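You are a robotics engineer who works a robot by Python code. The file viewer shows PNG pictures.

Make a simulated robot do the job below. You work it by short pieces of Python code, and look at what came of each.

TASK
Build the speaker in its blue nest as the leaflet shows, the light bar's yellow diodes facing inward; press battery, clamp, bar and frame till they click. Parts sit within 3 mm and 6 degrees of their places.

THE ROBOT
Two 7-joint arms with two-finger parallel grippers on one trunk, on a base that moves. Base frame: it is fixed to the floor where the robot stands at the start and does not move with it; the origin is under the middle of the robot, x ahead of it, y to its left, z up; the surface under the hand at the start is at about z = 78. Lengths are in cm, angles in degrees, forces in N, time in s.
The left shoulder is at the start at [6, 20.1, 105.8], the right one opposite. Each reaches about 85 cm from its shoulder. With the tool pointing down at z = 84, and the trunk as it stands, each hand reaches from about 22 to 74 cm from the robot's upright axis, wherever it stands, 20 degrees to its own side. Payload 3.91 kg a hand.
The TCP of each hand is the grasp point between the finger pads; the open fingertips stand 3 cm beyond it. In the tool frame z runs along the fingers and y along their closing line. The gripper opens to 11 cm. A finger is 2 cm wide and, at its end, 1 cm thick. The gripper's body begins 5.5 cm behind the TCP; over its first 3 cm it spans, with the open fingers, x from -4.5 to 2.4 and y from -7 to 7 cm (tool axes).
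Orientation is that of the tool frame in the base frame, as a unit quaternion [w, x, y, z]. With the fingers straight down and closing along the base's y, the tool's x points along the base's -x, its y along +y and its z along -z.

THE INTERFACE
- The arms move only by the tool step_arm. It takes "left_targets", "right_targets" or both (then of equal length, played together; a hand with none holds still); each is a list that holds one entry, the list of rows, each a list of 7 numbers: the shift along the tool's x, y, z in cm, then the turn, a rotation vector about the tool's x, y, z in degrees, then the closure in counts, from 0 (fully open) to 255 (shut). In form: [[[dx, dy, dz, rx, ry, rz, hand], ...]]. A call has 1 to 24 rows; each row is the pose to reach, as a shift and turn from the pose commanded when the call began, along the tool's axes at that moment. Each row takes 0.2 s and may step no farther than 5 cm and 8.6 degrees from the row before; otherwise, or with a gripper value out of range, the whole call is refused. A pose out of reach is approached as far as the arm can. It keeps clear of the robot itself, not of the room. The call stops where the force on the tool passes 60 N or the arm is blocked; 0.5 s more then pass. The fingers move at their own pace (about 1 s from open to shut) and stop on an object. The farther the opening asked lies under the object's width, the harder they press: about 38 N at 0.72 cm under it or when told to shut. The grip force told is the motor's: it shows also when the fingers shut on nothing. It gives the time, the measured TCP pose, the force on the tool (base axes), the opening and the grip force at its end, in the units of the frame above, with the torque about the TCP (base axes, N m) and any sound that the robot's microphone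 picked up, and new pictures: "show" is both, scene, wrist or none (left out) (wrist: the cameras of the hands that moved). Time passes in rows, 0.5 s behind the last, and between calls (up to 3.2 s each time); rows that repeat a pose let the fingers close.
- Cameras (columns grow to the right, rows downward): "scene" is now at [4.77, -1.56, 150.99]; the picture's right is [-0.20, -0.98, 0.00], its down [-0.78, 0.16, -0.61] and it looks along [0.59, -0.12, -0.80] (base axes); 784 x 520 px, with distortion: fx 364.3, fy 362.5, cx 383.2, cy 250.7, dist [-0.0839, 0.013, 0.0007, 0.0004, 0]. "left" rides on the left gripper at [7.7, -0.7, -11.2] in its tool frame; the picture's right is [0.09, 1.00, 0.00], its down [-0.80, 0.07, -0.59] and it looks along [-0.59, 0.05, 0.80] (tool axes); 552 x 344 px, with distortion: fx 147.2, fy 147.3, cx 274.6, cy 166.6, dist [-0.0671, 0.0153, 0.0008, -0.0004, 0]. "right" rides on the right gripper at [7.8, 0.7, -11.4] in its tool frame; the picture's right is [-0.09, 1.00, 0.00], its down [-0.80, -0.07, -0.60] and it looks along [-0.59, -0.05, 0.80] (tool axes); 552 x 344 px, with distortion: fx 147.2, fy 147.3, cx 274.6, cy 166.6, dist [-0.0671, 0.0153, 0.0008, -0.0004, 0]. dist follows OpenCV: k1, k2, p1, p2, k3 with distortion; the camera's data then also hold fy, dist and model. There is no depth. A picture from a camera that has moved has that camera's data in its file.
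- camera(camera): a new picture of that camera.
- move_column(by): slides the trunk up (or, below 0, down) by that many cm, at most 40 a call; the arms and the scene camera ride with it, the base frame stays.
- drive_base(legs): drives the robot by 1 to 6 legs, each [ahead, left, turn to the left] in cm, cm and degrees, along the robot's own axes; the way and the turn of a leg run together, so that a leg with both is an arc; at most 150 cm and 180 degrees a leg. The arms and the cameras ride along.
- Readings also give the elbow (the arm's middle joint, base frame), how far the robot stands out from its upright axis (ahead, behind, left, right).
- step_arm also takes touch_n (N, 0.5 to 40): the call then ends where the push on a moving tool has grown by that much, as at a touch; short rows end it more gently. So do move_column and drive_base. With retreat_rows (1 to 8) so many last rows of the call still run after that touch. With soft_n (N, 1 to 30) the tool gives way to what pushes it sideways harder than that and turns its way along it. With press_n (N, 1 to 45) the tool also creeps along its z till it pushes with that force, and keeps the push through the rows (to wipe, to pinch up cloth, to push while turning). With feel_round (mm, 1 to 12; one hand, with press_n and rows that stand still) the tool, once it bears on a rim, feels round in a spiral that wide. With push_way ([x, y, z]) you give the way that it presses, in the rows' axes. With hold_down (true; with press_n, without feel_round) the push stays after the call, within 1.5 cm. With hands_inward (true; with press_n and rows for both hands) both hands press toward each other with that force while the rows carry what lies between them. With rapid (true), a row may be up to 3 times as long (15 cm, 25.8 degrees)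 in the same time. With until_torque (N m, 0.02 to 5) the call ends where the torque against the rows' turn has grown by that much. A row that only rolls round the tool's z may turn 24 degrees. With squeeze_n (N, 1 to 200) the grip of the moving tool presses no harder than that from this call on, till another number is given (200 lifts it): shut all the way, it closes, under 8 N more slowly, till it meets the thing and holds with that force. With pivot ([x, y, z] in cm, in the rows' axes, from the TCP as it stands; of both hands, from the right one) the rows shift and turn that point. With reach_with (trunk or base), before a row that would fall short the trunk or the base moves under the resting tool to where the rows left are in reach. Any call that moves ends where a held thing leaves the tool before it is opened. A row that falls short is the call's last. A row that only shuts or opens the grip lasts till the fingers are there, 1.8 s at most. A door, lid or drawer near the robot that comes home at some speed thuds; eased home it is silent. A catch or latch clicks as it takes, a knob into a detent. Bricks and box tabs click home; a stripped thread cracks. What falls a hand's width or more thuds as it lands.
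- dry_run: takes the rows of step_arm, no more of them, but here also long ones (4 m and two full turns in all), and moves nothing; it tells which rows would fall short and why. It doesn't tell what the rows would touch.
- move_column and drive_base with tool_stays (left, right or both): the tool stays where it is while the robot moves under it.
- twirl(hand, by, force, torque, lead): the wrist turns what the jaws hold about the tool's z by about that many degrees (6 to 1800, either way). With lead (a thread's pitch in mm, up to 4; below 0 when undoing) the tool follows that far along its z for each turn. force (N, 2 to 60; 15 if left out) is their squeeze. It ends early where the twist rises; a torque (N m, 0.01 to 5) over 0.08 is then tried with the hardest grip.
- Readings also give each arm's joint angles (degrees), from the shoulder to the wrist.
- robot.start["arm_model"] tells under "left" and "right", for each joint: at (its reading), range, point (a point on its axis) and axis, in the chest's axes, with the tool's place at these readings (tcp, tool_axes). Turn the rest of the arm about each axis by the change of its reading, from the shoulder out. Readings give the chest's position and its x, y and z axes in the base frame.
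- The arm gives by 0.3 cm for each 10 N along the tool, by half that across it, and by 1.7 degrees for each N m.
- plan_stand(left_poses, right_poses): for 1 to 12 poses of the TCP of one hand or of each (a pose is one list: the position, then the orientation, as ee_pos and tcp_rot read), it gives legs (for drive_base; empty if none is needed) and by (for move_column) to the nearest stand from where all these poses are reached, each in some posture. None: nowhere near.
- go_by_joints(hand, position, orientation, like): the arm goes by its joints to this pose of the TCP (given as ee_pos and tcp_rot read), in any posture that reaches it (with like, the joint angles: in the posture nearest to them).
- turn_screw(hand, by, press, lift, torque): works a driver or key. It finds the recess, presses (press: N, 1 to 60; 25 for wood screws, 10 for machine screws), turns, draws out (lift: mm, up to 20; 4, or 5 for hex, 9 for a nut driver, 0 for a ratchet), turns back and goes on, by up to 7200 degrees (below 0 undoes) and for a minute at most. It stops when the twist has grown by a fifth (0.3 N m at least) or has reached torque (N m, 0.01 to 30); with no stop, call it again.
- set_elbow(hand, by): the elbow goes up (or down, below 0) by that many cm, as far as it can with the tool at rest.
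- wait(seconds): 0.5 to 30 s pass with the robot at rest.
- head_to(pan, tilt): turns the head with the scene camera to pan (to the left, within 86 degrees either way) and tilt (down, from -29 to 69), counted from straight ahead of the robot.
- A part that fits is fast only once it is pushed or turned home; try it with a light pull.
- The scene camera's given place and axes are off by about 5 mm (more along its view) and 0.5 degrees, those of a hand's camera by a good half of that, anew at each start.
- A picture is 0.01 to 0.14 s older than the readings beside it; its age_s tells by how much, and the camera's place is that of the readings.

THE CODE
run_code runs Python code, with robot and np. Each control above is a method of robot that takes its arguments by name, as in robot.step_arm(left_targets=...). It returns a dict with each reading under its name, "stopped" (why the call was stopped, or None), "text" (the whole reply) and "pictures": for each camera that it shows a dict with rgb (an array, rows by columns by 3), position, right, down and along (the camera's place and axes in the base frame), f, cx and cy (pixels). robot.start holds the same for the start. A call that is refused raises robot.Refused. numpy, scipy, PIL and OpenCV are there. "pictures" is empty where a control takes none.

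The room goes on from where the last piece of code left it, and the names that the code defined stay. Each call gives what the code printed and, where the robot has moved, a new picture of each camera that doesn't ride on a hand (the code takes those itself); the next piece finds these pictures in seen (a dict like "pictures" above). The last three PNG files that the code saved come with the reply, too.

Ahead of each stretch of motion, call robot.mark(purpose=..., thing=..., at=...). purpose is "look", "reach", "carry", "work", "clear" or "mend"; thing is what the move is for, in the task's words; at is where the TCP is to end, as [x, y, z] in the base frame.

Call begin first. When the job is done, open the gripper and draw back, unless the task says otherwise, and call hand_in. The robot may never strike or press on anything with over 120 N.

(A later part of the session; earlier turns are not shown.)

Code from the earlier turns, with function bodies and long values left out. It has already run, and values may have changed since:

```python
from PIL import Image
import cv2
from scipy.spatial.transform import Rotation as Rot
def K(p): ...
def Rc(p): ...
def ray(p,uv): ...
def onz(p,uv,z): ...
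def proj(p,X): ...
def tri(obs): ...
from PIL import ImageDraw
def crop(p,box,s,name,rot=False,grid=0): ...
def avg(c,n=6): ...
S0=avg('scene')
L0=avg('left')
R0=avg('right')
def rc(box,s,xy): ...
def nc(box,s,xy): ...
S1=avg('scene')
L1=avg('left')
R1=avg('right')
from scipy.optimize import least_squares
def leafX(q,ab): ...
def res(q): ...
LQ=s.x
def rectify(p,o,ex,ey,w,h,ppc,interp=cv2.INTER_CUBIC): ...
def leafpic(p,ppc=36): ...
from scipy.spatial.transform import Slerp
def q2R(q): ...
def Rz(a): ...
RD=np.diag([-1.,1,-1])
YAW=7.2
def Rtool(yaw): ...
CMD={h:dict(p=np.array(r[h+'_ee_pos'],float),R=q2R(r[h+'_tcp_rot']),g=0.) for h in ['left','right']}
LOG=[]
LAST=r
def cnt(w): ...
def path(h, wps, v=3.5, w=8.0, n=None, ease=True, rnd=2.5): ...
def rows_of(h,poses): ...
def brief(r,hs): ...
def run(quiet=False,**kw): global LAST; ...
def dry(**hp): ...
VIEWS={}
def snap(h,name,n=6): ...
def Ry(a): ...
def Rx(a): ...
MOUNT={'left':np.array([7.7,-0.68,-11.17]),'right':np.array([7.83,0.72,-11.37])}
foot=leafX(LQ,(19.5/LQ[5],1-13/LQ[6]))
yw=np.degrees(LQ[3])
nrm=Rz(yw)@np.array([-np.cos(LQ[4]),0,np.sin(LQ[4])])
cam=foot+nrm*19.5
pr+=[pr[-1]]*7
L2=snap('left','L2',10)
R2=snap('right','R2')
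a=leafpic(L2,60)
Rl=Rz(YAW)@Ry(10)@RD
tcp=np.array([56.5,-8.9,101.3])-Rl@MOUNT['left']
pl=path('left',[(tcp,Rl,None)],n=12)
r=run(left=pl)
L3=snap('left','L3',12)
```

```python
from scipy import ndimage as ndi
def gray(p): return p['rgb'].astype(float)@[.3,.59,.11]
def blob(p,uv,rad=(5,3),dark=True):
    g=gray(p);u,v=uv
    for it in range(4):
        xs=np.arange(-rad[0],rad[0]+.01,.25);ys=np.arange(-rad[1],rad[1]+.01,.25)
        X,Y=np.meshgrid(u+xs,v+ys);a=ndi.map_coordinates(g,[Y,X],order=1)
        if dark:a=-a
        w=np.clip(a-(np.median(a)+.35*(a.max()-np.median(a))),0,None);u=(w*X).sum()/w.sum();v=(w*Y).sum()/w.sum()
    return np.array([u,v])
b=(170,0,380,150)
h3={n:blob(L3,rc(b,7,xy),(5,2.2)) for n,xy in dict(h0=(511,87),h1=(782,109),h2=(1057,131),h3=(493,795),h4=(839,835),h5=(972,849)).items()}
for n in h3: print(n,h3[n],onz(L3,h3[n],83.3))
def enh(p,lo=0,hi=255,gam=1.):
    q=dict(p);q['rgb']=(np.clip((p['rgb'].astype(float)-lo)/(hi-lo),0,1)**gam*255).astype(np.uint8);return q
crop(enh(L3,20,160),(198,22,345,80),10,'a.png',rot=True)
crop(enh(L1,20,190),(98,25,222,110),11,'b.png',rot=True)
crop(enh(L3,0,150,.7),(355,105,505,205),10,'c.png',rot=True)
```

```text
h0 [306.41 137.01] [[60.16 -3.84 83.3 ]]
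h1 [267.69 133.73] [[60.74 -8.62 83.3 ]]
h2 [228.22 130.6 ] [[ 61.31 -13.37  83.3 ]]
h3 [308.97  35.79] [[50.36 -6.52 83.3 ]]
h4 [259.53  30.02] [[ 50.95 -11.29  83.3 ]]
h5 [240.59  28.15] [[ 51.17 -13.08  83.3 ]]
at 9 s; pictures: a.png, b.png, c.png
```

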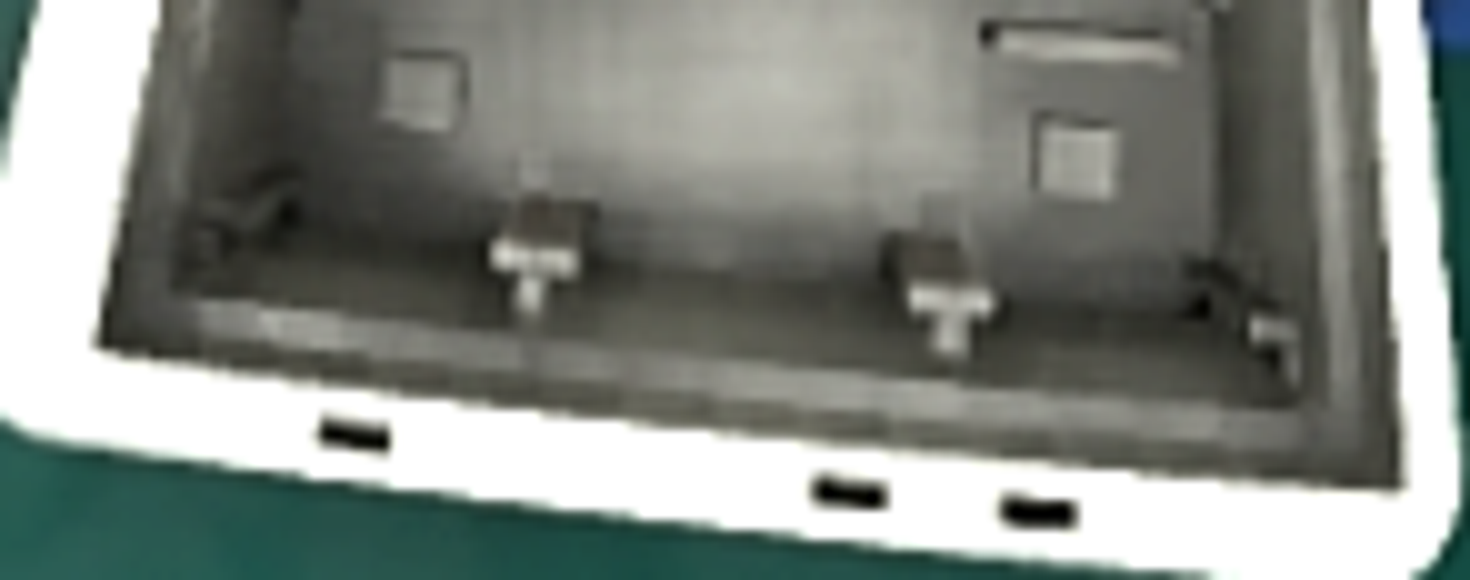

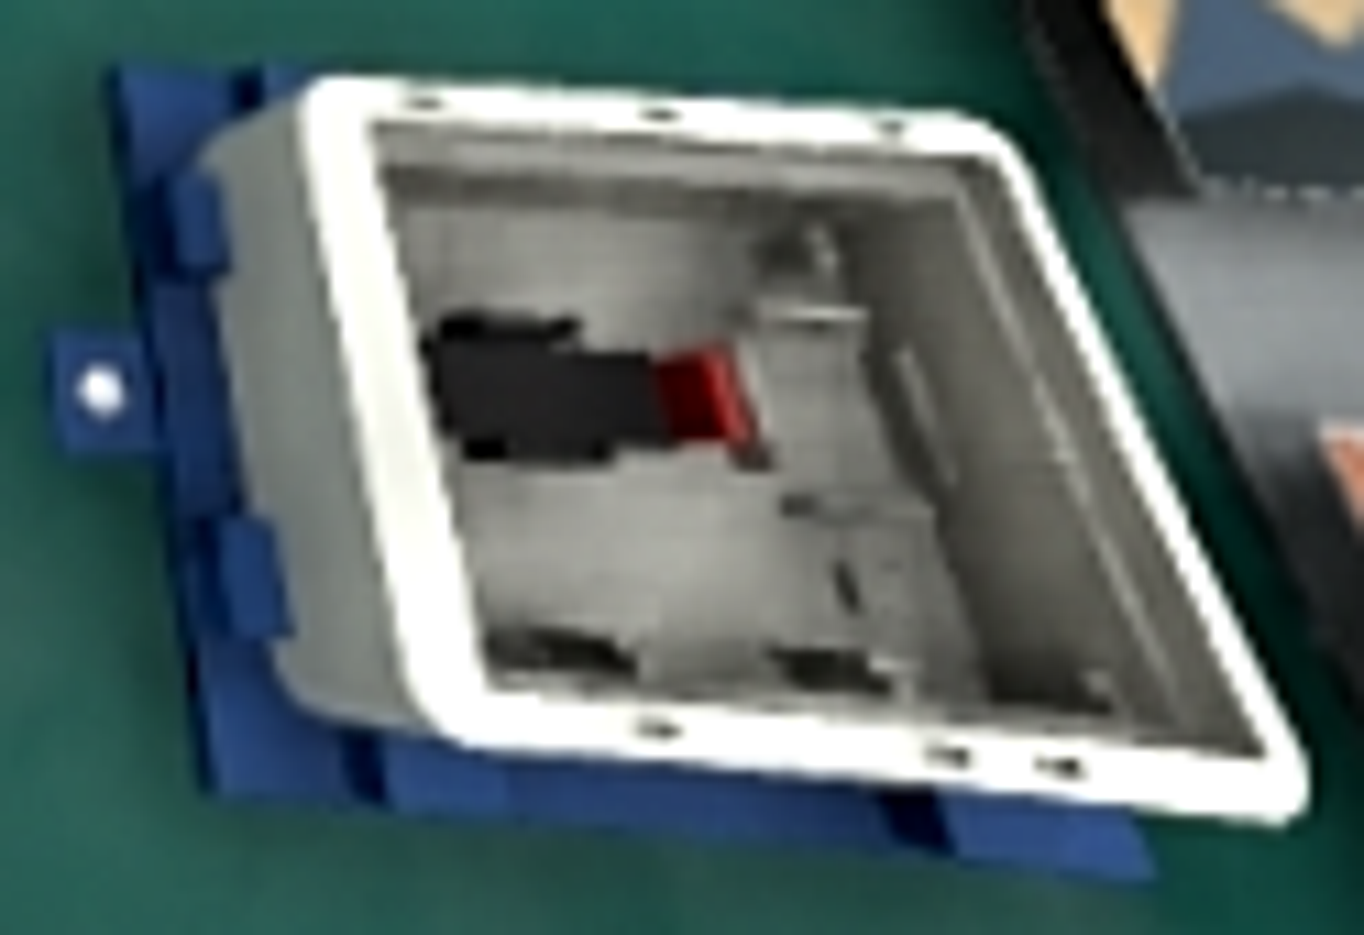

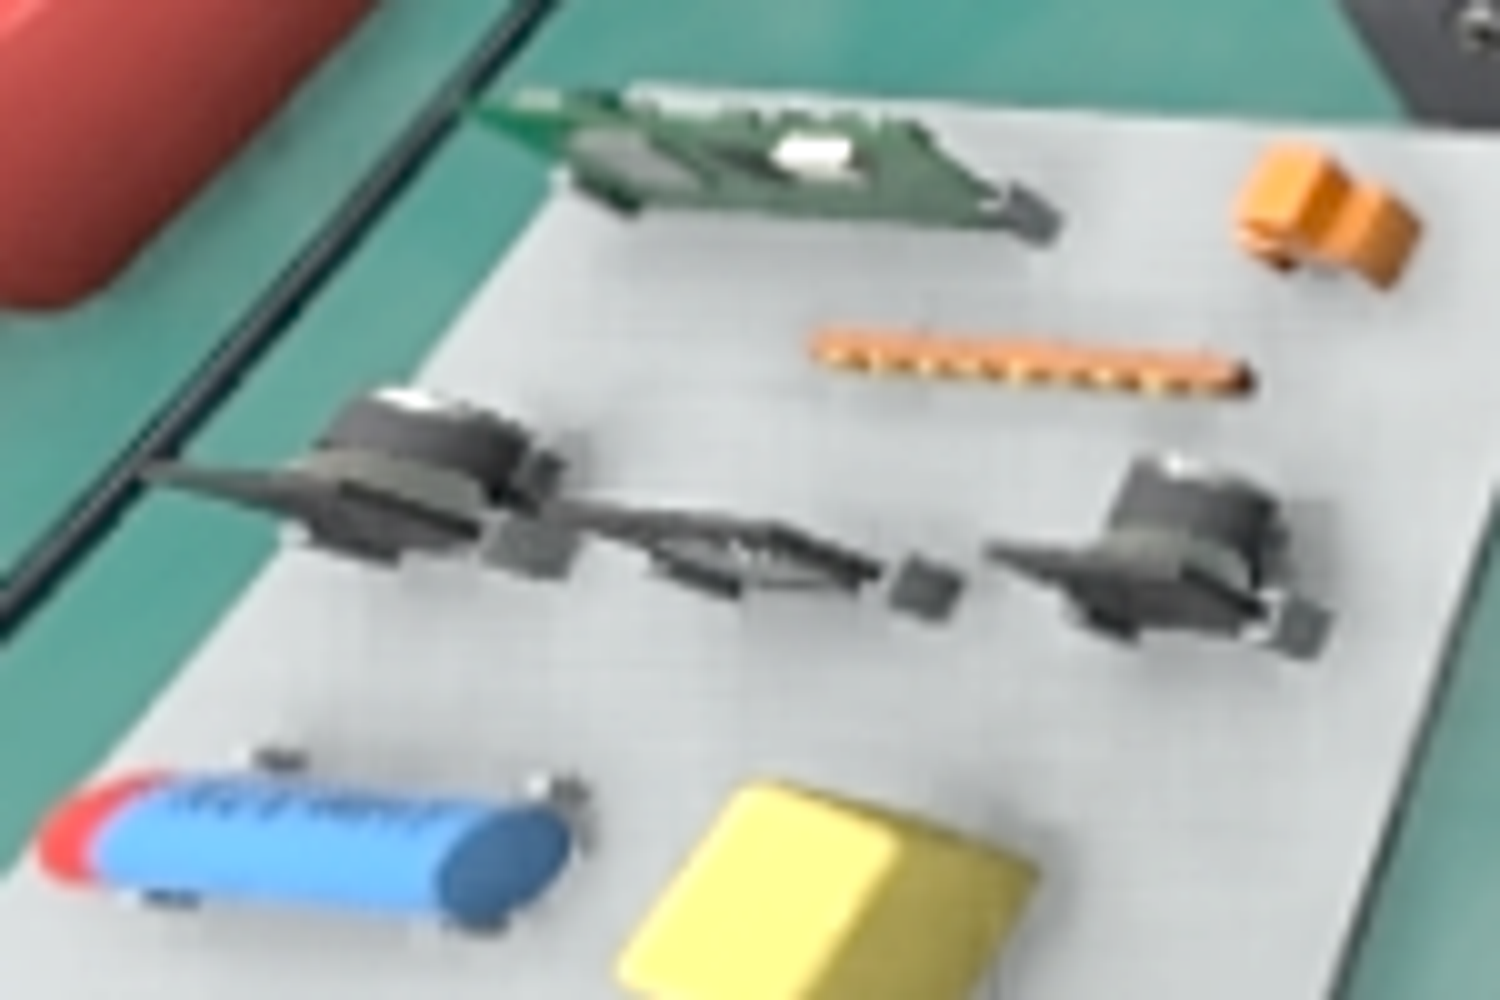

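```python
RM={'left':Rot.from_rotvec(np.radians([-29.59,-26.97,81.9])).as_matrix(),'right':Rot.from_rotvec(np.radians([-27.61,-30.17,91.5])).as_matrix()}
def setpose(p,pos,R):
    q=dict(p);q['position']=np.array(pos,float);q['right'],q['down'],q['along']=R[:,0].copy(),R[:,1].copy(),R[:,2].copy();return q
def toolcam(p,h='left'): return setpose(p,MOUNT[h],RM[h])
def overlay(p,box,s,name,segs=(),pts=(),rot=True,col=(255,0,0),grid=0):
    im=Image.fromarray(p['rgb']).crop(box); im=im.resize((int(im.width*s),int(im.height*s)),Image.BICUBIC)
    if rot: im=im.rotate(180)
    d=ImageDraw.Draw(im)
    f=(lambda uv:[((box[2]-u-.5)*s,(box[3]-v-.5)*s) for u,v in uv]) if rot else (lambda uv:[((u+.5-box[0])*s,(v+.5-box[1])*s) for u,v in uv])
    for sg in segs:
        c=col
        if isinstance(sg,tuple) and len(sg)==2 and isinstance(sg[1],str): sg,c=sg
        sg=np.array(sg,float);X=np.concatenate([np.linspace(sg[i],sg[i+1],8) for i in range(len(sg)-1)])
        d.line(f(proj(p,X)),fill=c,width=1)
    for X in pts:
        (x,y),=f(proj(p,X));d.ellipse([x-3,y-3,x+3,y+3],outline=(255,255,0))
    if name: im.save(name)
    return im
def boxsegs(lo,hi,T=lambda x:x,col=None):
    x0,y0,z0=lo;x1,y1,z1=hi
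    s=[[(x0,y0,z),(x1,y0,z),(x1,y1,z),(x0,y1,z),(x0,y0,z)] for z in {z0,z1}]+([[(x,y,z0),(x,y,z1)] for x in (x0,x1) for y in (y0,y1)] if z0!=z1 else [])
    s=[T(np.array(a,float)) for a in s]
    return [(a,col) for a in s] if col else s
def fingers(w,T=lambda x:x,col=None): return boxsegs((-1,w/2,0),(1,w/2+1,3),T,col)+boxsegs((-1,-w/2-1,0),(1,-w/2,3),T,col)
overlay(toolcam(enh(L2,0,200,.6)),(215,125,335,200),12,'a.png',fingers(4))
overlay(toolcam(enh(L1,0,200,.6)),(165,120,385,200),7,'b.png',fingers(11))
overlay(toolcam(enh(R2,0,200,.6),'right'),(165,120,385,200),7,'c.png',fingers(11))
```

```text
at 9 s; pictures: a.png, b.png, c.png
```

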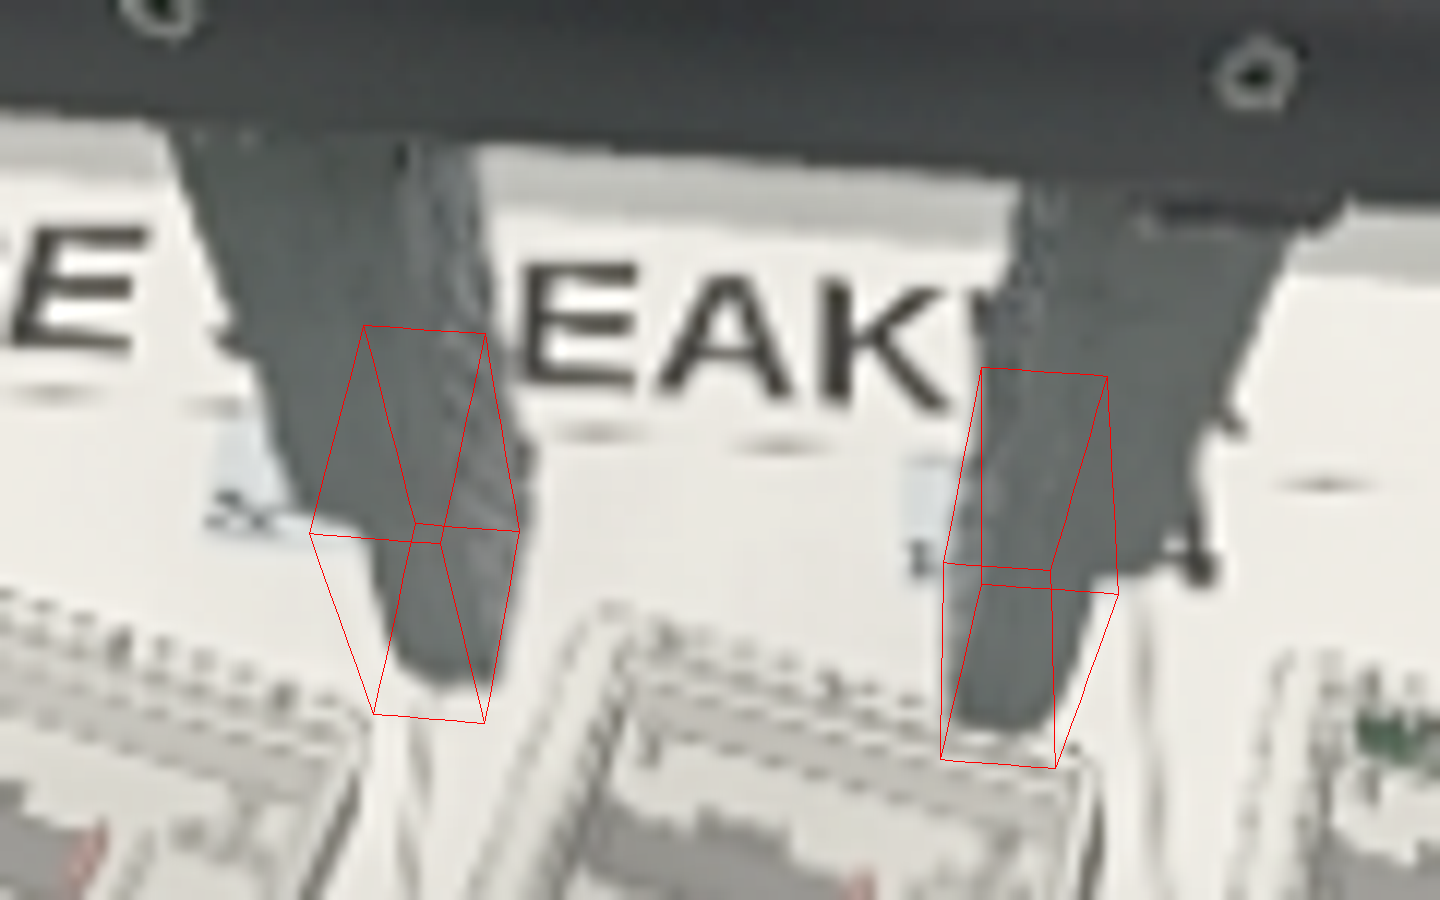

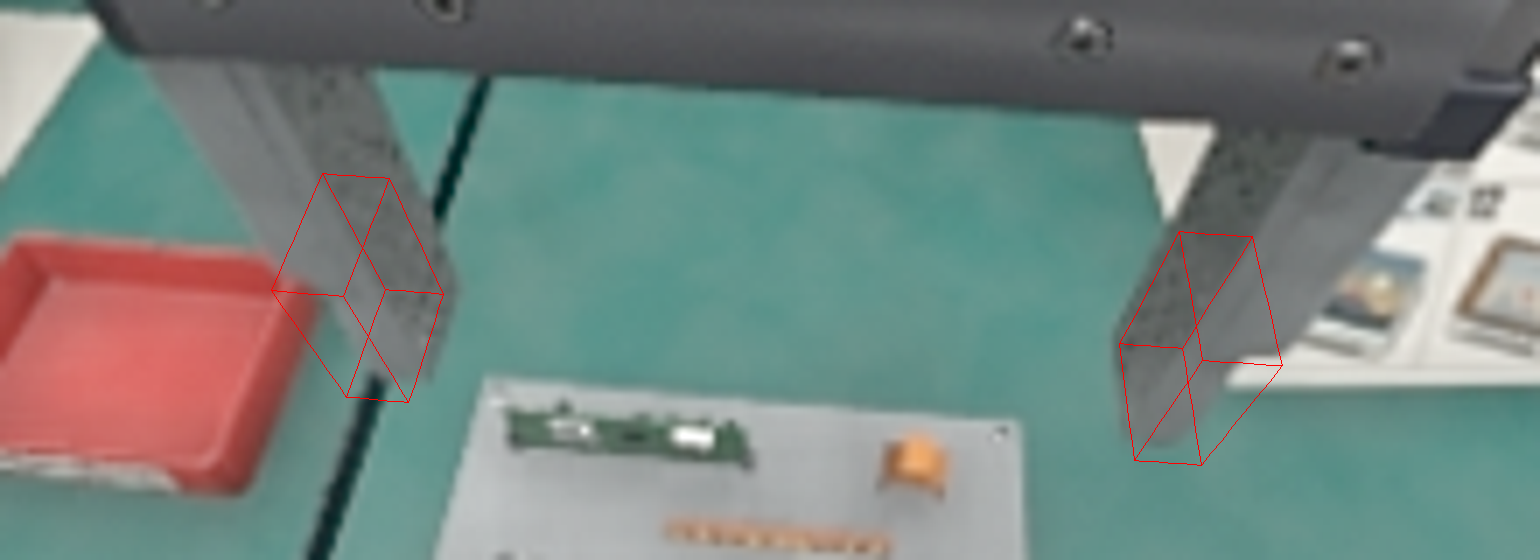

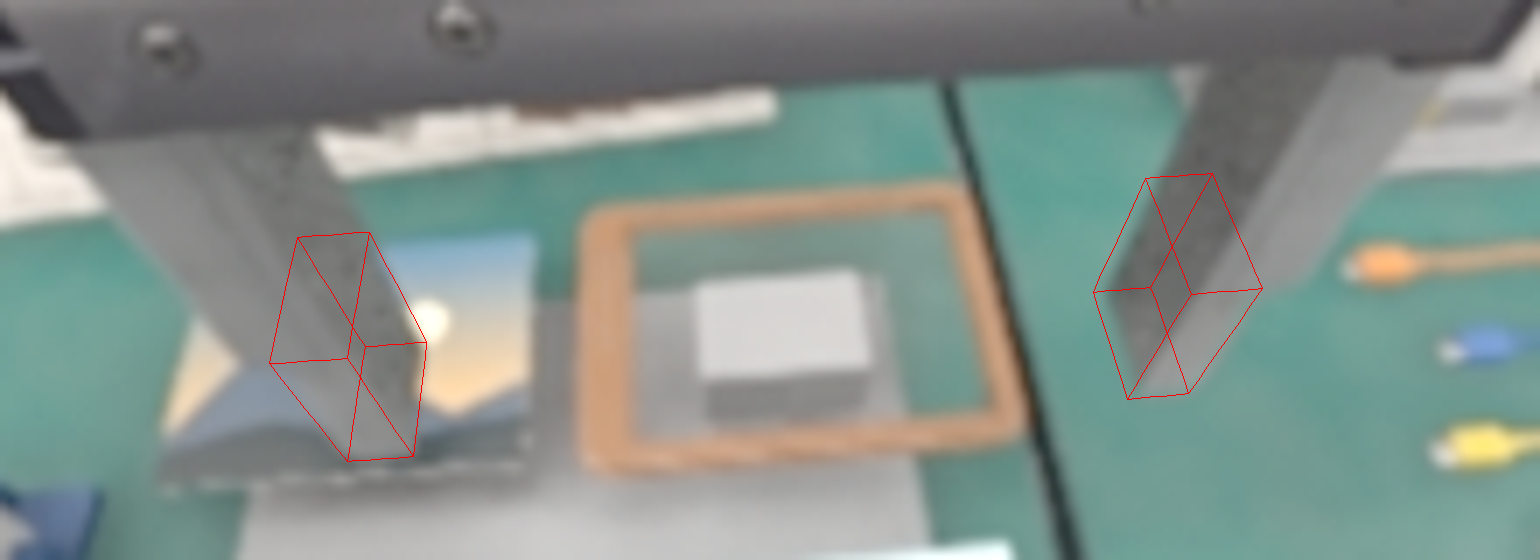

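```python
def reg(name,p,h,rd):
    p['hand']=h;p['read']={k:v for k,v in rd.items() if k!='pictures'};VIEWS[name]=p
rd1={'left_ee_pos':[56.94,16.13,106.1],'left_tcp_rot':[-0.002,-0.062,0.998,-0.001],'right_ee_pos':[52.59,-26.27,106.13],'right_tcp_rot':[-0.001,-0.062,0.998,0.0],'left_opening':11,'right_opening':11}
reg('L0',L0,'left',robot.start);reg('R0',R0,'right',robot.start);reg('L1',L1,'left',rd1);reg('R1',R1,'right',rd1);reg('S0',S0,'scene',{});reg('S1',S1,'scene',{})
MOUNT['scene']=np.zeros(3);RM['scene']=np.eye(3)
MOUNT0={k:v.copy() for k,v in MOUNT.items()};RM0={k:v.copy() for k,v in RM.items()}
def fproj(p,pos,R,X):
    Xc=(np.asarray(X,float).reshape(-1,3)-pos)@R
    x=Xc[:,0]/Xc[:,2];y=Xc[:,1]/Xc[:,2];k1,k2,p1,p2,k3=p['dist'];r2=x*x+y*y;f=1+k1*r2+k2*r2*r2
    return np.c_[(x*f+2*p1*x*y+p2*(r2+2*x*x))*p['f']+p['cx'],(y*f+p1*(r2+2*y*y)+2*p2*x*y)*p['fy']+p['cy']]
def rv(v): return cv2.Rodrigues(np.radians(np.array(v,float)))[0]
def ortho(R): u,s,vt=np.linalg.svd(R);return u@vt
def prior(p):
    h=p['hand'];R=ortho(Rc(p))@RM0[h].T;t=p['position']-R@MOUNT0[h]
    if h!='scene':
        t=(t+np.array(p['read'][h+'_ee_pos']))/2;R=ortho(R+q2R(p['read'][h+'_tcp_rot']))
    return t,R
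Q=dict(H=np.array([55.9,-9.1,83.3,7.1]),Hin=np.array([4.5,6.05]),Hout=np.array([5.4,-5.4,7.3,-6.6]),hx=np.array([4.9]),hy=np.array([4.7,-.1,-4.9,3.3,-1.5,-3.3]),
       T=np.array([56.2,18.4,78.2,7.0]),Tin=np.array([12.7,11.7]),left=np.zeros(6),right=np.zeros(6),scene=np.zeros(6),fing=np.array([1.,3.,0.]),bias=np.zeros(3))
def HT(X,Q_=None):
    q=(Q_ or Q)['H'];a=np.radians(q[3]);c,s=np.cos(a),np.sin(a);return np.asarray(X,float)@np.array([[c,s,0],[-s,c,0],[0,0,1]])+q[:3]
def HI(X): return (np.asarray(X,float)-Q['H'][:3])@Rz(Q['H'][3])
def TT(X,Q_=None):
    q=(Q_ or Q)['T'];a=np.radians(q[3]);c,s=np.cos(a),np.sin(a);return np.asarray(X,float)@np.array([[c,s,0],[-s,c,0],[0,0,1]])+q[:3]
def TI(X): return (np.asarray(X,float)-Q['T'][:3])@Rz(Q['T'][3])
def model(Q):
    a,b=Q['Hin'];x1,x0,y1,y0=Q['Hout'];ta,tb=Q['Tin'];m=.3;c=1.3
    # name: p0,p1,direction to the bright side
    E={'iF':[(a,-b+m,0),(a,b-m,0),(a+1,0,0),(a,0,0)],'iN':[(-a,-b+m,0),(-a,b-m,0),(-a-1,0,0),(-a,0,0)],'iL':[(-a+m,b,0),(a-m,b,0),(0,b+1,0),(0,b,0)],'iR':[(-a+m,-b,0),(a-m,-b,0),(0,-b-1,0),(0,-b,0)],
       'oF':[(x1,y0+c,0),(x1,y1-c,0),(0,0,0),(1,0,0)],'oN':[(x0,y0+c,0),(x0,y1-c,0),(1,0,0),(0,0,0)],'oL':[(x0+c,y1,0),(x1-c,y1,0),(0,0,0),(0,1,0)],'oR':[(x0+c,y0,0),(x1-c,y0,0),(0,1,0),(0,0,0)]}
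    A=HT(np.array(list(E.values())),Q);out=dict(zip(E,A))
    E={'tF':[(ta,-tb+m,0),(ta,tb-m,0),(0,0,0),(1,0,0)],'tN':[(-ta,-tb+m,0),(-ta,tb-m,0),(1,0,0),(0,0,0)],'tL':[(-ta+m,tb,0),(ta-m,tb,0),(0,0,0),(0,1,0)],'tR':[(-ta+m,-tb,0),(ta-m,-tb,0),(0,1,0),(0,0,0)]}
    out.update(zip(E,TT(np.array(list(E.values())),Q)))
    P=HT(np.c_[Q['hx'][0]*np.array([1,1,1,-1,-1,-1]),Q['hy'],np.zeros(6)],Q)
    return out,{f'h{i}':P[i] for i in range(6)}
def toolpose(n,Q_=None):
    Q_=Q_ or Q;p=VIEWS[n]
    if 'pri' not in p: p['pri']=prior(p)
    d=Q_.get(n,np.zeros(6));return p['pri'][0]+d[:3],rv(d[3:])@p['pri'][1]
def mount(h,Q_=None):
    m=(Q_ or Q)[h];return MOUNT0[h]+m[:3],rv(m[3:])@RM0[h]
def campose(n,Q_=None):
    t,R=toolpose(n,Q_);mt,mR=mount(VIEWS[n]['hand'],Q_);return t+R@mt,R@mR
def V(n): return setpose(VIEWS[n],*campose(n))
def TV(n): return setpose(VIEWS[n],*mount(VIEWS[n]['hand']))
def gmask(n):
    p=VIEWS[n];h=p['hand'];m=np.zeros(p['rgb'].shape[:2],np.uint8)
    if h!='scene':
        poly={'left':[(155,174),(385,186),(412,270),(412,344),(128,344),(128,255)],'right':[(152,188),(392,177),(440,275),(440,344),(112,344),(112,280)]}[h]
        cv2.fillPoly(m,[np.array(poly,np.int32)],1);w=p['read'][h+'_opening']/2
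        for s in (1,-1):
            X=[(x,s*y,z) for x in(-1.3,1.3) for y,z in[(w-.3,3.3),(w+1.2,3.3),(w+2,0),(w+2,-6),(w-.3,-6)]]
            cv2.fillConvexPoly(m,cv2.convexHull(proj(TV(n),X).astype(np.int32)),1)
        if 'held' in p:
            lo,hi=p['held'];X=[(x,y,z) for x in(lo[0],hi[0]) for y in(lo[1],hi[1]) for z in(lo[2],hi[2])]
            cv2.fillConvexPoly(m,cv2.convexHull(proj(TV(n),X).astype(np.int32)),1)
    if n=='S0': m[190:252,392:408]=1
    m[:3]=1;m[-3:]=1;m[:,:3]=1;m[:,-3:]=1
    return cv2.dilate(m,np.ones((3,3),np.uint8))
def findedge(g,uv,nr,rng,pol=1,thr=6):
    ss=np.arange(-rng-1,rng+1.01,.2);P=uv[:,None]+ss[None,:,None]*nr[:,None];tg=np.c_[-nr[:,1],nr[:,0]]
    a=sum(ndi.map_coordinates(g,[(P+k*tg[:,None])[...,1],(P+k*tg[:,None])[...,0]],order=1,mode='nearest') for k in(-1,0,1))/3
    d=ndi.gaussian_filter1d(a,3,axis=1,order=1,mode='nearest')*5
    d=d*pol if pol else abs(d)
    i=d[:,5:-5].argmax(1)+5;k=np.arange(len(i));y0,y1,y2=d[k,i-1],d[k,i],d[k,i+1]
    ok=(y1>thr)&(y1>=y0)&(y1>=y2);off=ss[i]+.2*.5*(y0-y2)/np.minimum(y0-2*y1+y2,-1e-6)
    return uv+off[:,None]*nr,ok
MEAS={}
def measure(n,rng=3,skip=()):
    p=VIEWS[n];g=gray(p);pos,R=campose(n);E,P=model(Q);m=gmask(n);Hh,W=g.shape;out=[];skip=set(skip)|set(p.get('skip',()))
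    def vis(X,uv):
        Xc=(X-pos)@R;ok=(Xc[:,2]>.38*np.linalg.norm(Xc,axis=1))&(uv[:,0]>3)&(uv[:,0]<W-4)&(uv[:,1]>3)&(uv[:,1]<Hh-4)
        ok[ok]=m[uv[ok,1].round().astype(int),uv[ok,0].round().astype(int)]==0;return ok
    for k,(a,b,c1,c0) in E.items():
        if k in skip or k[0] in skip: continue
        t=np.linspace(0,1,24);X=a+t[:,None]*(b-a);uv=fproj(p,pos,R,X);ok=vis(X,uv)
        if ok.sum()<2: continue
        t,X,uv=t[ok],X[ok],uv[ok];tg=fproj(p,pos,R,X+.01*(b-a))-uv;nr=np.c_[-tg[:,1],tg[:,0]];nr/=np.linalg.norm(nr,axis=1,keepdims=True)
        nr*=np.sign(((fproj(p,pos,R,X+.05*(c1-c0))-uv)*nr).sum(1))[:,None]
        z,ok=findedge(g,uv,nr,rng,thr=6 if k[0]=='t' else 9)
        if ok.sum()>=2: out.append((k,t[ok],z[ok],nr[ok]))
    pts=[]
    if rng<=2 and p['hand']!='scene' and 'h' not in skip:
        for k,X in P.items():
            uv=fproj(p,pos,R,X)
            if k in skip or not vis(X[None],uv)[0] or np.linalg.norm(X-pos)>28: continue
            c=HI(X)
            for it in range(3):
                xx,yy=np.meshgrid(np.linspace(-.24,.24,13),np.linspace(-.6,.6,25));G=c+np.c_[xx.ravel(),yy.ravel(),0*xx.ravel()]
                U=fproj(p,pos,R,HT(G));a=-ndi.map_coordinates(g,[U[:,1],U[:,0]],order=1);lo=np.percentile(a,20)
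                w=np.clip(a-lo-.35*(a.max()-lo),0,None)+1e-9;c=(G*w[:,None]).sum(0)/w.sum()
            if a.max()-lo>35: pts.append((k,fproj(p,pos,R,HT(c))[0]))
    MEAS[n]=(out,pts)
def vres(n,Q,M):
    p=VIEWS[n];pos,R=campose(n,Q);E,P=M;out=[];bi=Q['bias'][['left','right','scene'].index(p['hand'])]
    for k,t,z,nr in MEAS[n][0]:
        a,b=E[k][:2];out.append((((fproj(p,pos,R,a+t[:,None]*(b-a))-z)*nr).sum(1)-bi)/(.7 if k[0]=='t' else .4))
    for k,z in MEAS[n][1]: out.append((fproj(p,pos,R,P[k])[0]-z)/.25)
    return np.concatenate(out) if out else np.zeros(0)
FOBS=[] # hand, view, (sx,sy,w), uv
bb=(215,125,335,200);FOBS+=[('L2',(1,1,4),rc(bb,12,(499,688))),('L2',(1,-1,4),rc(bb,12,(951,725))),('L2',(-1,1,4),rc(bb,12,(536,500))),('L2',(-1,-1,4),rc(bb,12,(950,535)))]
bb=(165,120,385,200);FOBS+=[('L1',(1,1,11),rc(bb,7,(427,383))),('L1',(1,-1,11),rc(bb,7,(1128,441))),('L1',(-1,1,11),rc(bb,7,(460,280))),('L1',(-1,-1,11),rc(bb,7,(1113,330)))]
FOBS+=[('R2',(1,-1,11),rc(bb,7,(1131,398))),('R2',(-1,-1,11),rc(bb,7,(1100,293))),('R2',(-1,1,11),rc(bb,7,(424,343)))]
def solve(names,keys,verbose=True):
    for n in names: Q.setdefault(n,np.zeros(6))
    keys=list(keys)+list(names);sz=np.cumsum([0]+[len(Q[k]) for k in keys]);full=len(keys)>len(names)
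    def unpack(x):
        q=dict(Q)
        for i,k in enumerate(keys): q[k]=x[sz[i]:sz[i+1]]
        return q
    def rob(e): return np.sign(e)*np.sqrt(np.log1p(e*e))
    def f(x):
        q=unpack(x);M=model(q);o=[rob(vres(n,q,M)) for n in names]
        o+=[q[n]/(np.array([.09,.09,.09,.12,.12,.12])*(1.5 if n[1:]=='0' else 1)) for n in names]
        if full:
            o+=[q['left']/[.2,.2,.2,.25,.25,.25],q['right']/[.2,.2,.2,.25,.25,.25],q['scene']/[.4,.4,.7,.5,.5,.5],(q['fing']-[1,3,0])/[.05,.08,.03],q['bias']/.2]
            for n,(sx,sy,w),uv in FOBS:
                o.append((fproj(VIEWS[n],*mount(VIEWS[n]['hand'],q),[sx*q['fing'][0],sy*(w/2+q['fing'][2]),q['fing'][1]])[0]-uv)/np.array([.4,.6 if sx>0 else 1.5]))
        return np.concatenate(o)
    s=least_squares(f,np.concatenate([Q[k] for k in keys]),max_nfev=25);Q.update(unpack(s.x))
    if verbose:
        sd=np.sqrt(np.diag(np.linalg.pinv(s.jac.T@s.jac)));M=model(Q)
        for i,k in enumerate(keys):
            e=vres(k,Q,M) if k in names else None
            print(k,Q[k],'sd',sd[sz[i]:sz[i+1]],'' if e is None else f'n={len(e)} med={np.median(abs(e)) if len(e) else 0:.2f}')
GK=['H','Hin','Hout','hx','hy','T','Tin','left','right','scene','fing','bias']
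names=['L0','L1','L3','R0','R1','R2','S0','S1']
import time;t0=time.time()
for rng in (3,2.5,2,1.5):
    for n in names: measure(n,rng)
    solve(names,GK,rng==1.5)
print(time.time()-t0)
def modelsegs(): return [e[:2] for e in model(Q)[0].values()]
overlay(V('L3'),(170,0,552,210),4,'a.png',modelsegs(),model(Q)[1].values());overlay(V('L1'),(90,20,360,160),5.5,'b.png',modelsegs(),model(Q)[1].values())
```

```text
code12:123: RuntimeWarning: invalid value encountered in sqrt
  sd=np.sqrt(np.diag(np.linalg.pinv(s.jac.T@s.jac)));M=model(Q)
H [55.46 -9.61 83.83  7.11] sd [0.07 0.05 0.12 0.11] 
Hin [4.68 6.48] sd [0.01 0.01] 
Hout [ 5.36 -5.4   7.78 -6.99] sd [0.02 0.01 0.02 0.02] 
hx [-58436124.39] sd [nan] 
hy [ 93559677.19 -20794485.33  10357397.28 -63845787.86  22532184.41 -31872243.42] sd [nan  0. nan  0.  0. nan] 
T [55.97 18.05 78.2   7.06] sd [0.09 0.08 0.13 0.11] 
Tin [12.41 11.42] sd [0.03 0.03] 
left [ 0.54  0.11 -0.37  0.26 -0.09 -0.13] sd [0.06 0.03 0.09 0.09 0.12 0.11] 
right [-0.09  0.14  0.2   0.33  0.01  0.26] sd [0.06 0.04 0.1  0.09 0.11 0.12] 
scene [ 0.21  0.13  1.18 -0.14 -0.05  0.07] sd [0.18 0.18 0.17 0.15 0.16 0.13] 
fing [0.99 3.01 0.02] sd [0.03 0.07 0.02] 
bias [0.21 0.4  0.32] sd [0.04 0.03 0.04] 
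L0 [-0.1   0.04  0.05 -0.1  -0.07  0.01] sd [0.09 0.08 0.08 0.1  0.14 0.09] n=276 med=0.18
L1 [-0.02  0.01  0.07  0.02 -0.01 -0.01] sd [0.07 0.07 0.06 0.08 0.1  0.08] n=288 med=0.15
L3 [ 0.03 -0.06  0.05 -0.04  0.    0.04] sd [0.06 0.05 0.06 0.08 0.1  0.08] n=256 med=0.20
R0 [ 0.08  0.09 -0.06 -0.01  0.02  0.08] sd [0.08 0.07 0.09 0.11 0.13 0.11] n=180 med=0.23
R1 [-0.03  0.06 -0.07 -0.02 -0.   -0.04] sd [0.06 0.05 0.07 0.09 0.1  0.09] n=251 med=0.17
R2 [ 0.02 -0.06 -0.03 -0.06 -0.02 -0.07] sd [0.07 0.07 0.07 0.09 0.1  0.09] n=238 med=0.29
S0 [-0.01 -0.01 -0.03  0.01 -0.02 -0.02] sd [0.11 0.12 0.11 0.11 0.12 0.11] n=238 med=0.17
S1 [ 0.01 -0.01 -0.01 -0.    0.02  0.01] sd [0.08 0.08 0.08 0.1  0.1  0.1 ] n=281 med=0.14
16.04676580429077
at 9 s; pictures: a.png, b.png
```

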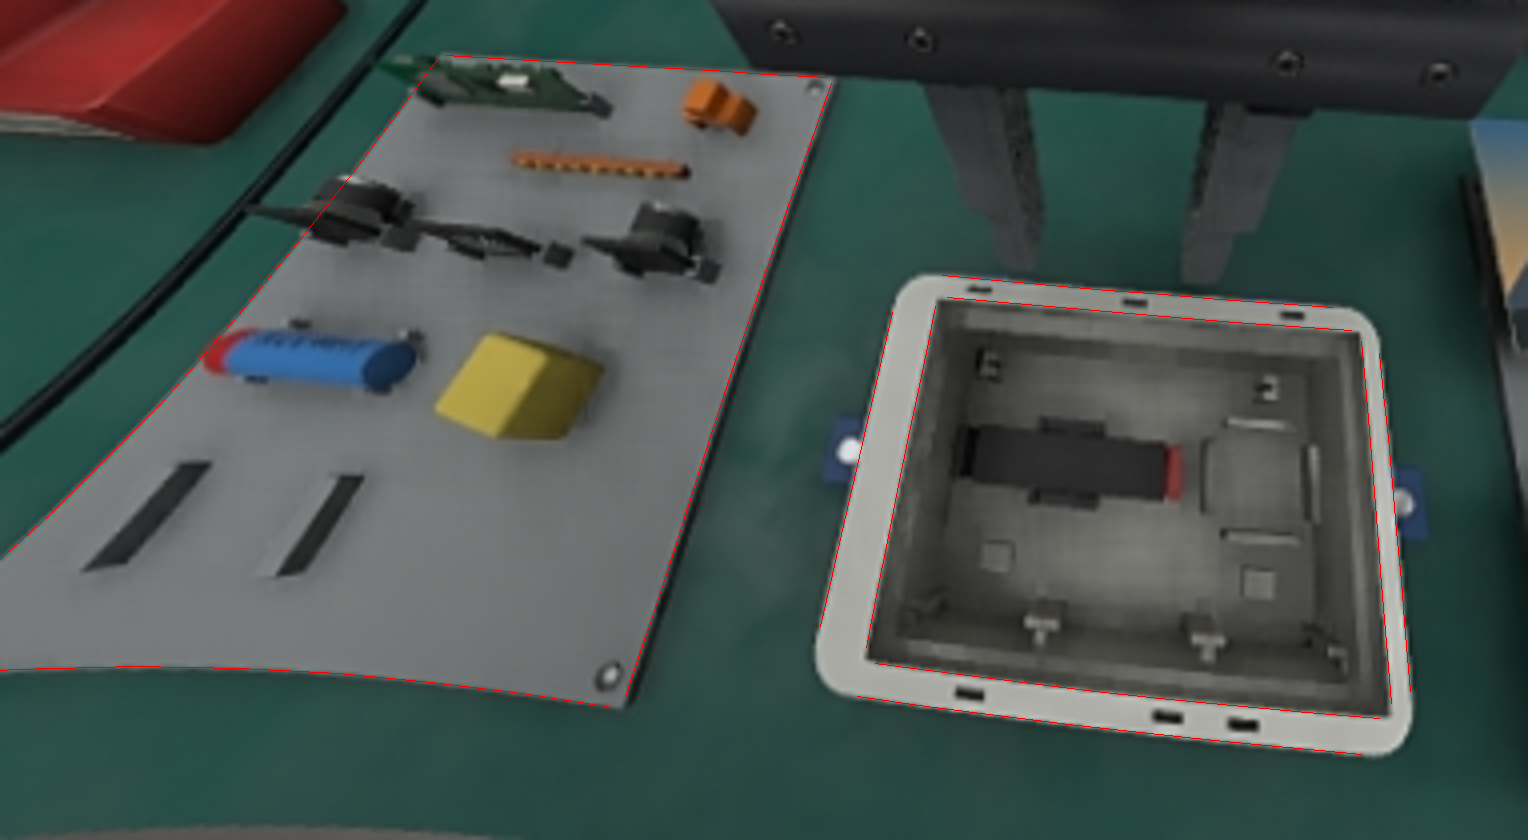

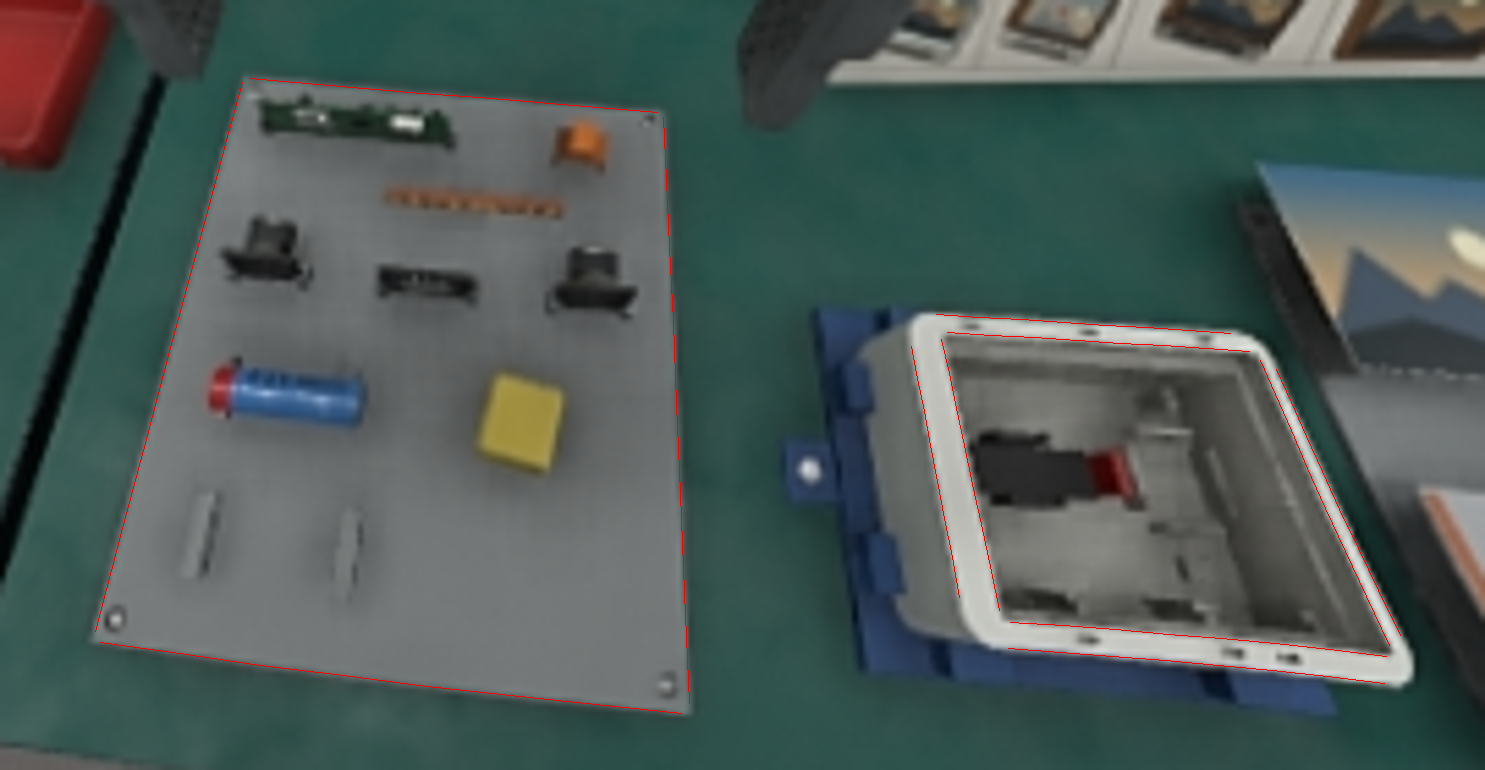

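```python
hh=np.array([HI(onz(V('L3'),h3[n],Q['H'][2]))[0] for n in h3]);print(hh)
Q['hx']=np.array([abs(hh[:,0]).mean()]);Q['hy']=hh[:,1].copy()
for n in names: measure(n,1.5)
solve(names,GK,False);print({k:Q[k] for k in GK})
def triH(lab,*o,F=None):
    X,e=tri([(V(n),uv) for n,uv in o]);print(lab,(F or HI)(X),[list(map(float,k)) for k in e]);return X
A=lambda x,y:('L3',rc((198,22,345,80),10,(x,y)))
A2=lambda x,y:('L3',rc((170,0,380,150),7,(x,y)))
B=lambda x,y:('L1',rc((98,25,222,110),11,(x,y)))
C=lambda x,y:('S1',nc((290,255,400,345),12,(x,y)))
triH('T2 top',A(950,299),B(885,662))
triH('T3 top',A(1270,331),B(1095,681))
triH('T2 bottom left',A(890,232),B(768,650))
triH('T1 top left',A(494,243),B(625,645))
triH('red top far',A2(851,361),B(718,346),C(738,443))
triH('red top near',A2(848,457),B(748,438),C(747,520))
triH('red bottom far',A2(838,357),B(652,360))
triH('ledge corner FR',A2(1143,200),B(958,185),C(955,203))
triH('postR top',A2(1024,260),B(826,250),C(885,315))
triH('postL top',A2(518,214),C(366,408))
triH('foam wall R far',A2(1096,360),B(902,348))
triH('foam wall N right',A2(1067,526),B(930,512),C(985,548))
triH('padR left edge',A(1036,155),B(857,588))
for z in (-1,-3,-5):
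    print(z)
    for lab,o in [('ledge inner NL',A(185,300)),('ledge outer NL',A(150,325)),('ledge inner mid',A(750,357)),('ledge outer mid',A(748,390)),('ledge inner NR',A(1335,415)),('ledge outer NR',A(1362,452)),('T1 stem end',A(528,312)),('T1 bar L',A(494,254)),('T1 bar R',A(579,261)),('T1 bar near edge',A(555,273)),('T2 stem end',A(950,355)),('T2 bar L',A(909,295)),('T2 bar R',A(993,303)),('T3 bar L',A(1251,329)),('T3 stem',A(1293,375)),('floor N',A(750,278)),('floor R',A(1214,200)),('floor L',A(290,100)),('padL',A(422,92)),('padR',A(1077,160))]:
        if z==-1 and lab[0]=='l' or z==-3 and lab[0]=='T' or z==-5 and lab[0] in 'fp': print('  ',lab,HI(onz(V('L3'),o[1],Q['H'][2]+z))[0])
print('cam',HI(V('L3')['position']))
crop(enh(L1,0,150,.7),(230,75,330,150),14,'a.png',rot=True)
crop(enh(S1,0,130,.7),(168,252,278,340),13,'b.png')
```

```text
[[ 5.02  5.19  0.  ]
 [ 5.03  0.37  0.  ]
 [ 5.02 -4.44  0.  ]
 [-5.05  3.71  0.  ]
 [-5.05 -1.1   0.  ]
 [-5.05 -2.91  0.  ]]
{'H': array([55.45, -9.61, 83.83,  7.11]), 'Hin': array([4.68, 6.48]), 'Hout': array([ 5.36, -5.39,  7.78, -6.99]), 'hx': array([5.04]), 'hy': array([ 5.2 ,  0.37, -4.44,  3.72, -1.1 , -2.91]), 'T': array([55.97, 18.05, 78.2 ,  7.06]), 'Tin': array([12.41, 11.43]), 'left': array([ 0.54,  0.11, -0.37,  0.26, -0.09, -0.13]), 'right': array([-0.09,  0.14,  0.2 ,  0.33,  0.01,  0.26]), 'scene': array([ 0.21,  0.13,  1.18, -0.14, -0.05,  0.07]), 'fing': array([0.99, 3.01, 0.02]), 'bias': array([0.2 , 0.4 , 0.32])}
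T2 top [-3.86 -2.36 -2.33] [[0.1, 0.2], [-0.1, -0.1]]
T3 top [-3.85 -5.86 -2.02] [[0.0, 0.1], [-0.1, -0.1]]
T2 bottom left [-3.79 -1.96 -4.85] [[-0.1, -0.3], [0.1, 0.2]]
T1 top left [-3.79  2.76 -1.85] [[-0.1, -1.0], [0.3, 0.6]]
red top far [ 1.18 -1.32 -2.73] [[-0.7, 0.1], [0.2, -0.3], [-0.3, -0.2]]
red top near [-0.44 -1.29 -2.69] [[-0.4, -0.1], [0.3, -0.3], [-0.0, -0.4]]
red bottom far [ 1.2  -1.14 -4.58] [[-0.1, -0.6], [0.1, 0.3]]
ledge corner FR [ 4.14 -6.04 -0.68] [[0.3, 0.4], [-0.2, -0.2], [0.1, -0.0]]
postR top [ 3.22 -4.44 -2.73] [[0.0, 0.2], [-0.2, 0.2], [-0.1, 0.3]]
postL top [ 3.21  5.26 -2.64] [[-0.3, -0.1], [-0.2, -0.0]]
foam wall R far [ 1.56 -6.02 -3.68] [[-0.0, -0.0], [0.0, 0.0]]
foam wall N right [-1.34 -5.43 -3.83] [[-0.3, -0.1], [0.1, 0.1], [-0.1, 0.0]]
padR left edge [-2.68 -3.71 -4.22] [[-0.1, -0.2], [0.1, 0.1]]
-1
   ledge inner NL [-4.38  5.9  -1.  ]
   ledge outer NL [-4.64  6.23 -1.  ]
   ledge inner mid [-4.28 -0.11 -1.  ]
   ledge outer mid [-4.57 -0.11 -1.  ]
   ledge inner NR [-4.32 -6.16 -1.  ]
   ledge outer NR [-4.62 -6.42 -1.  ]
-3
   T1 stem end [-4.59  2.42 -3.  ]
   T1 bar L [-4.06  2.9  -3.  ]
   T1 bar R [-4.03  1.89 -3.  ]
   T1 bar near edge [-4.17  2.16 -3.  ]
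   T2 stem end [-4.58 -2.48 -3.  ]
   T2 bar L [-4.03 -1.99 -3.  ]
   T2 bar R [-4.03 -2.97 -3.  ]
   T3 bar L [-4.07 -5.96 -3.  ]
   T3 stem [-4.49 -6.43 -3.  ]
-5
   floor N [-4.45 -0.2  -5.  ]
   floor R [-3.12 -6.18 -5.  ]
   floor L [-3.04  6.09 -5.  ]
   padL [-2.76  4.33 -5.  ]
   padR [-2.79 -4.39 -5.  ]
cam [ 0.51  0.62 17.86]
at 9 s; pictures: a.png, b.png
```

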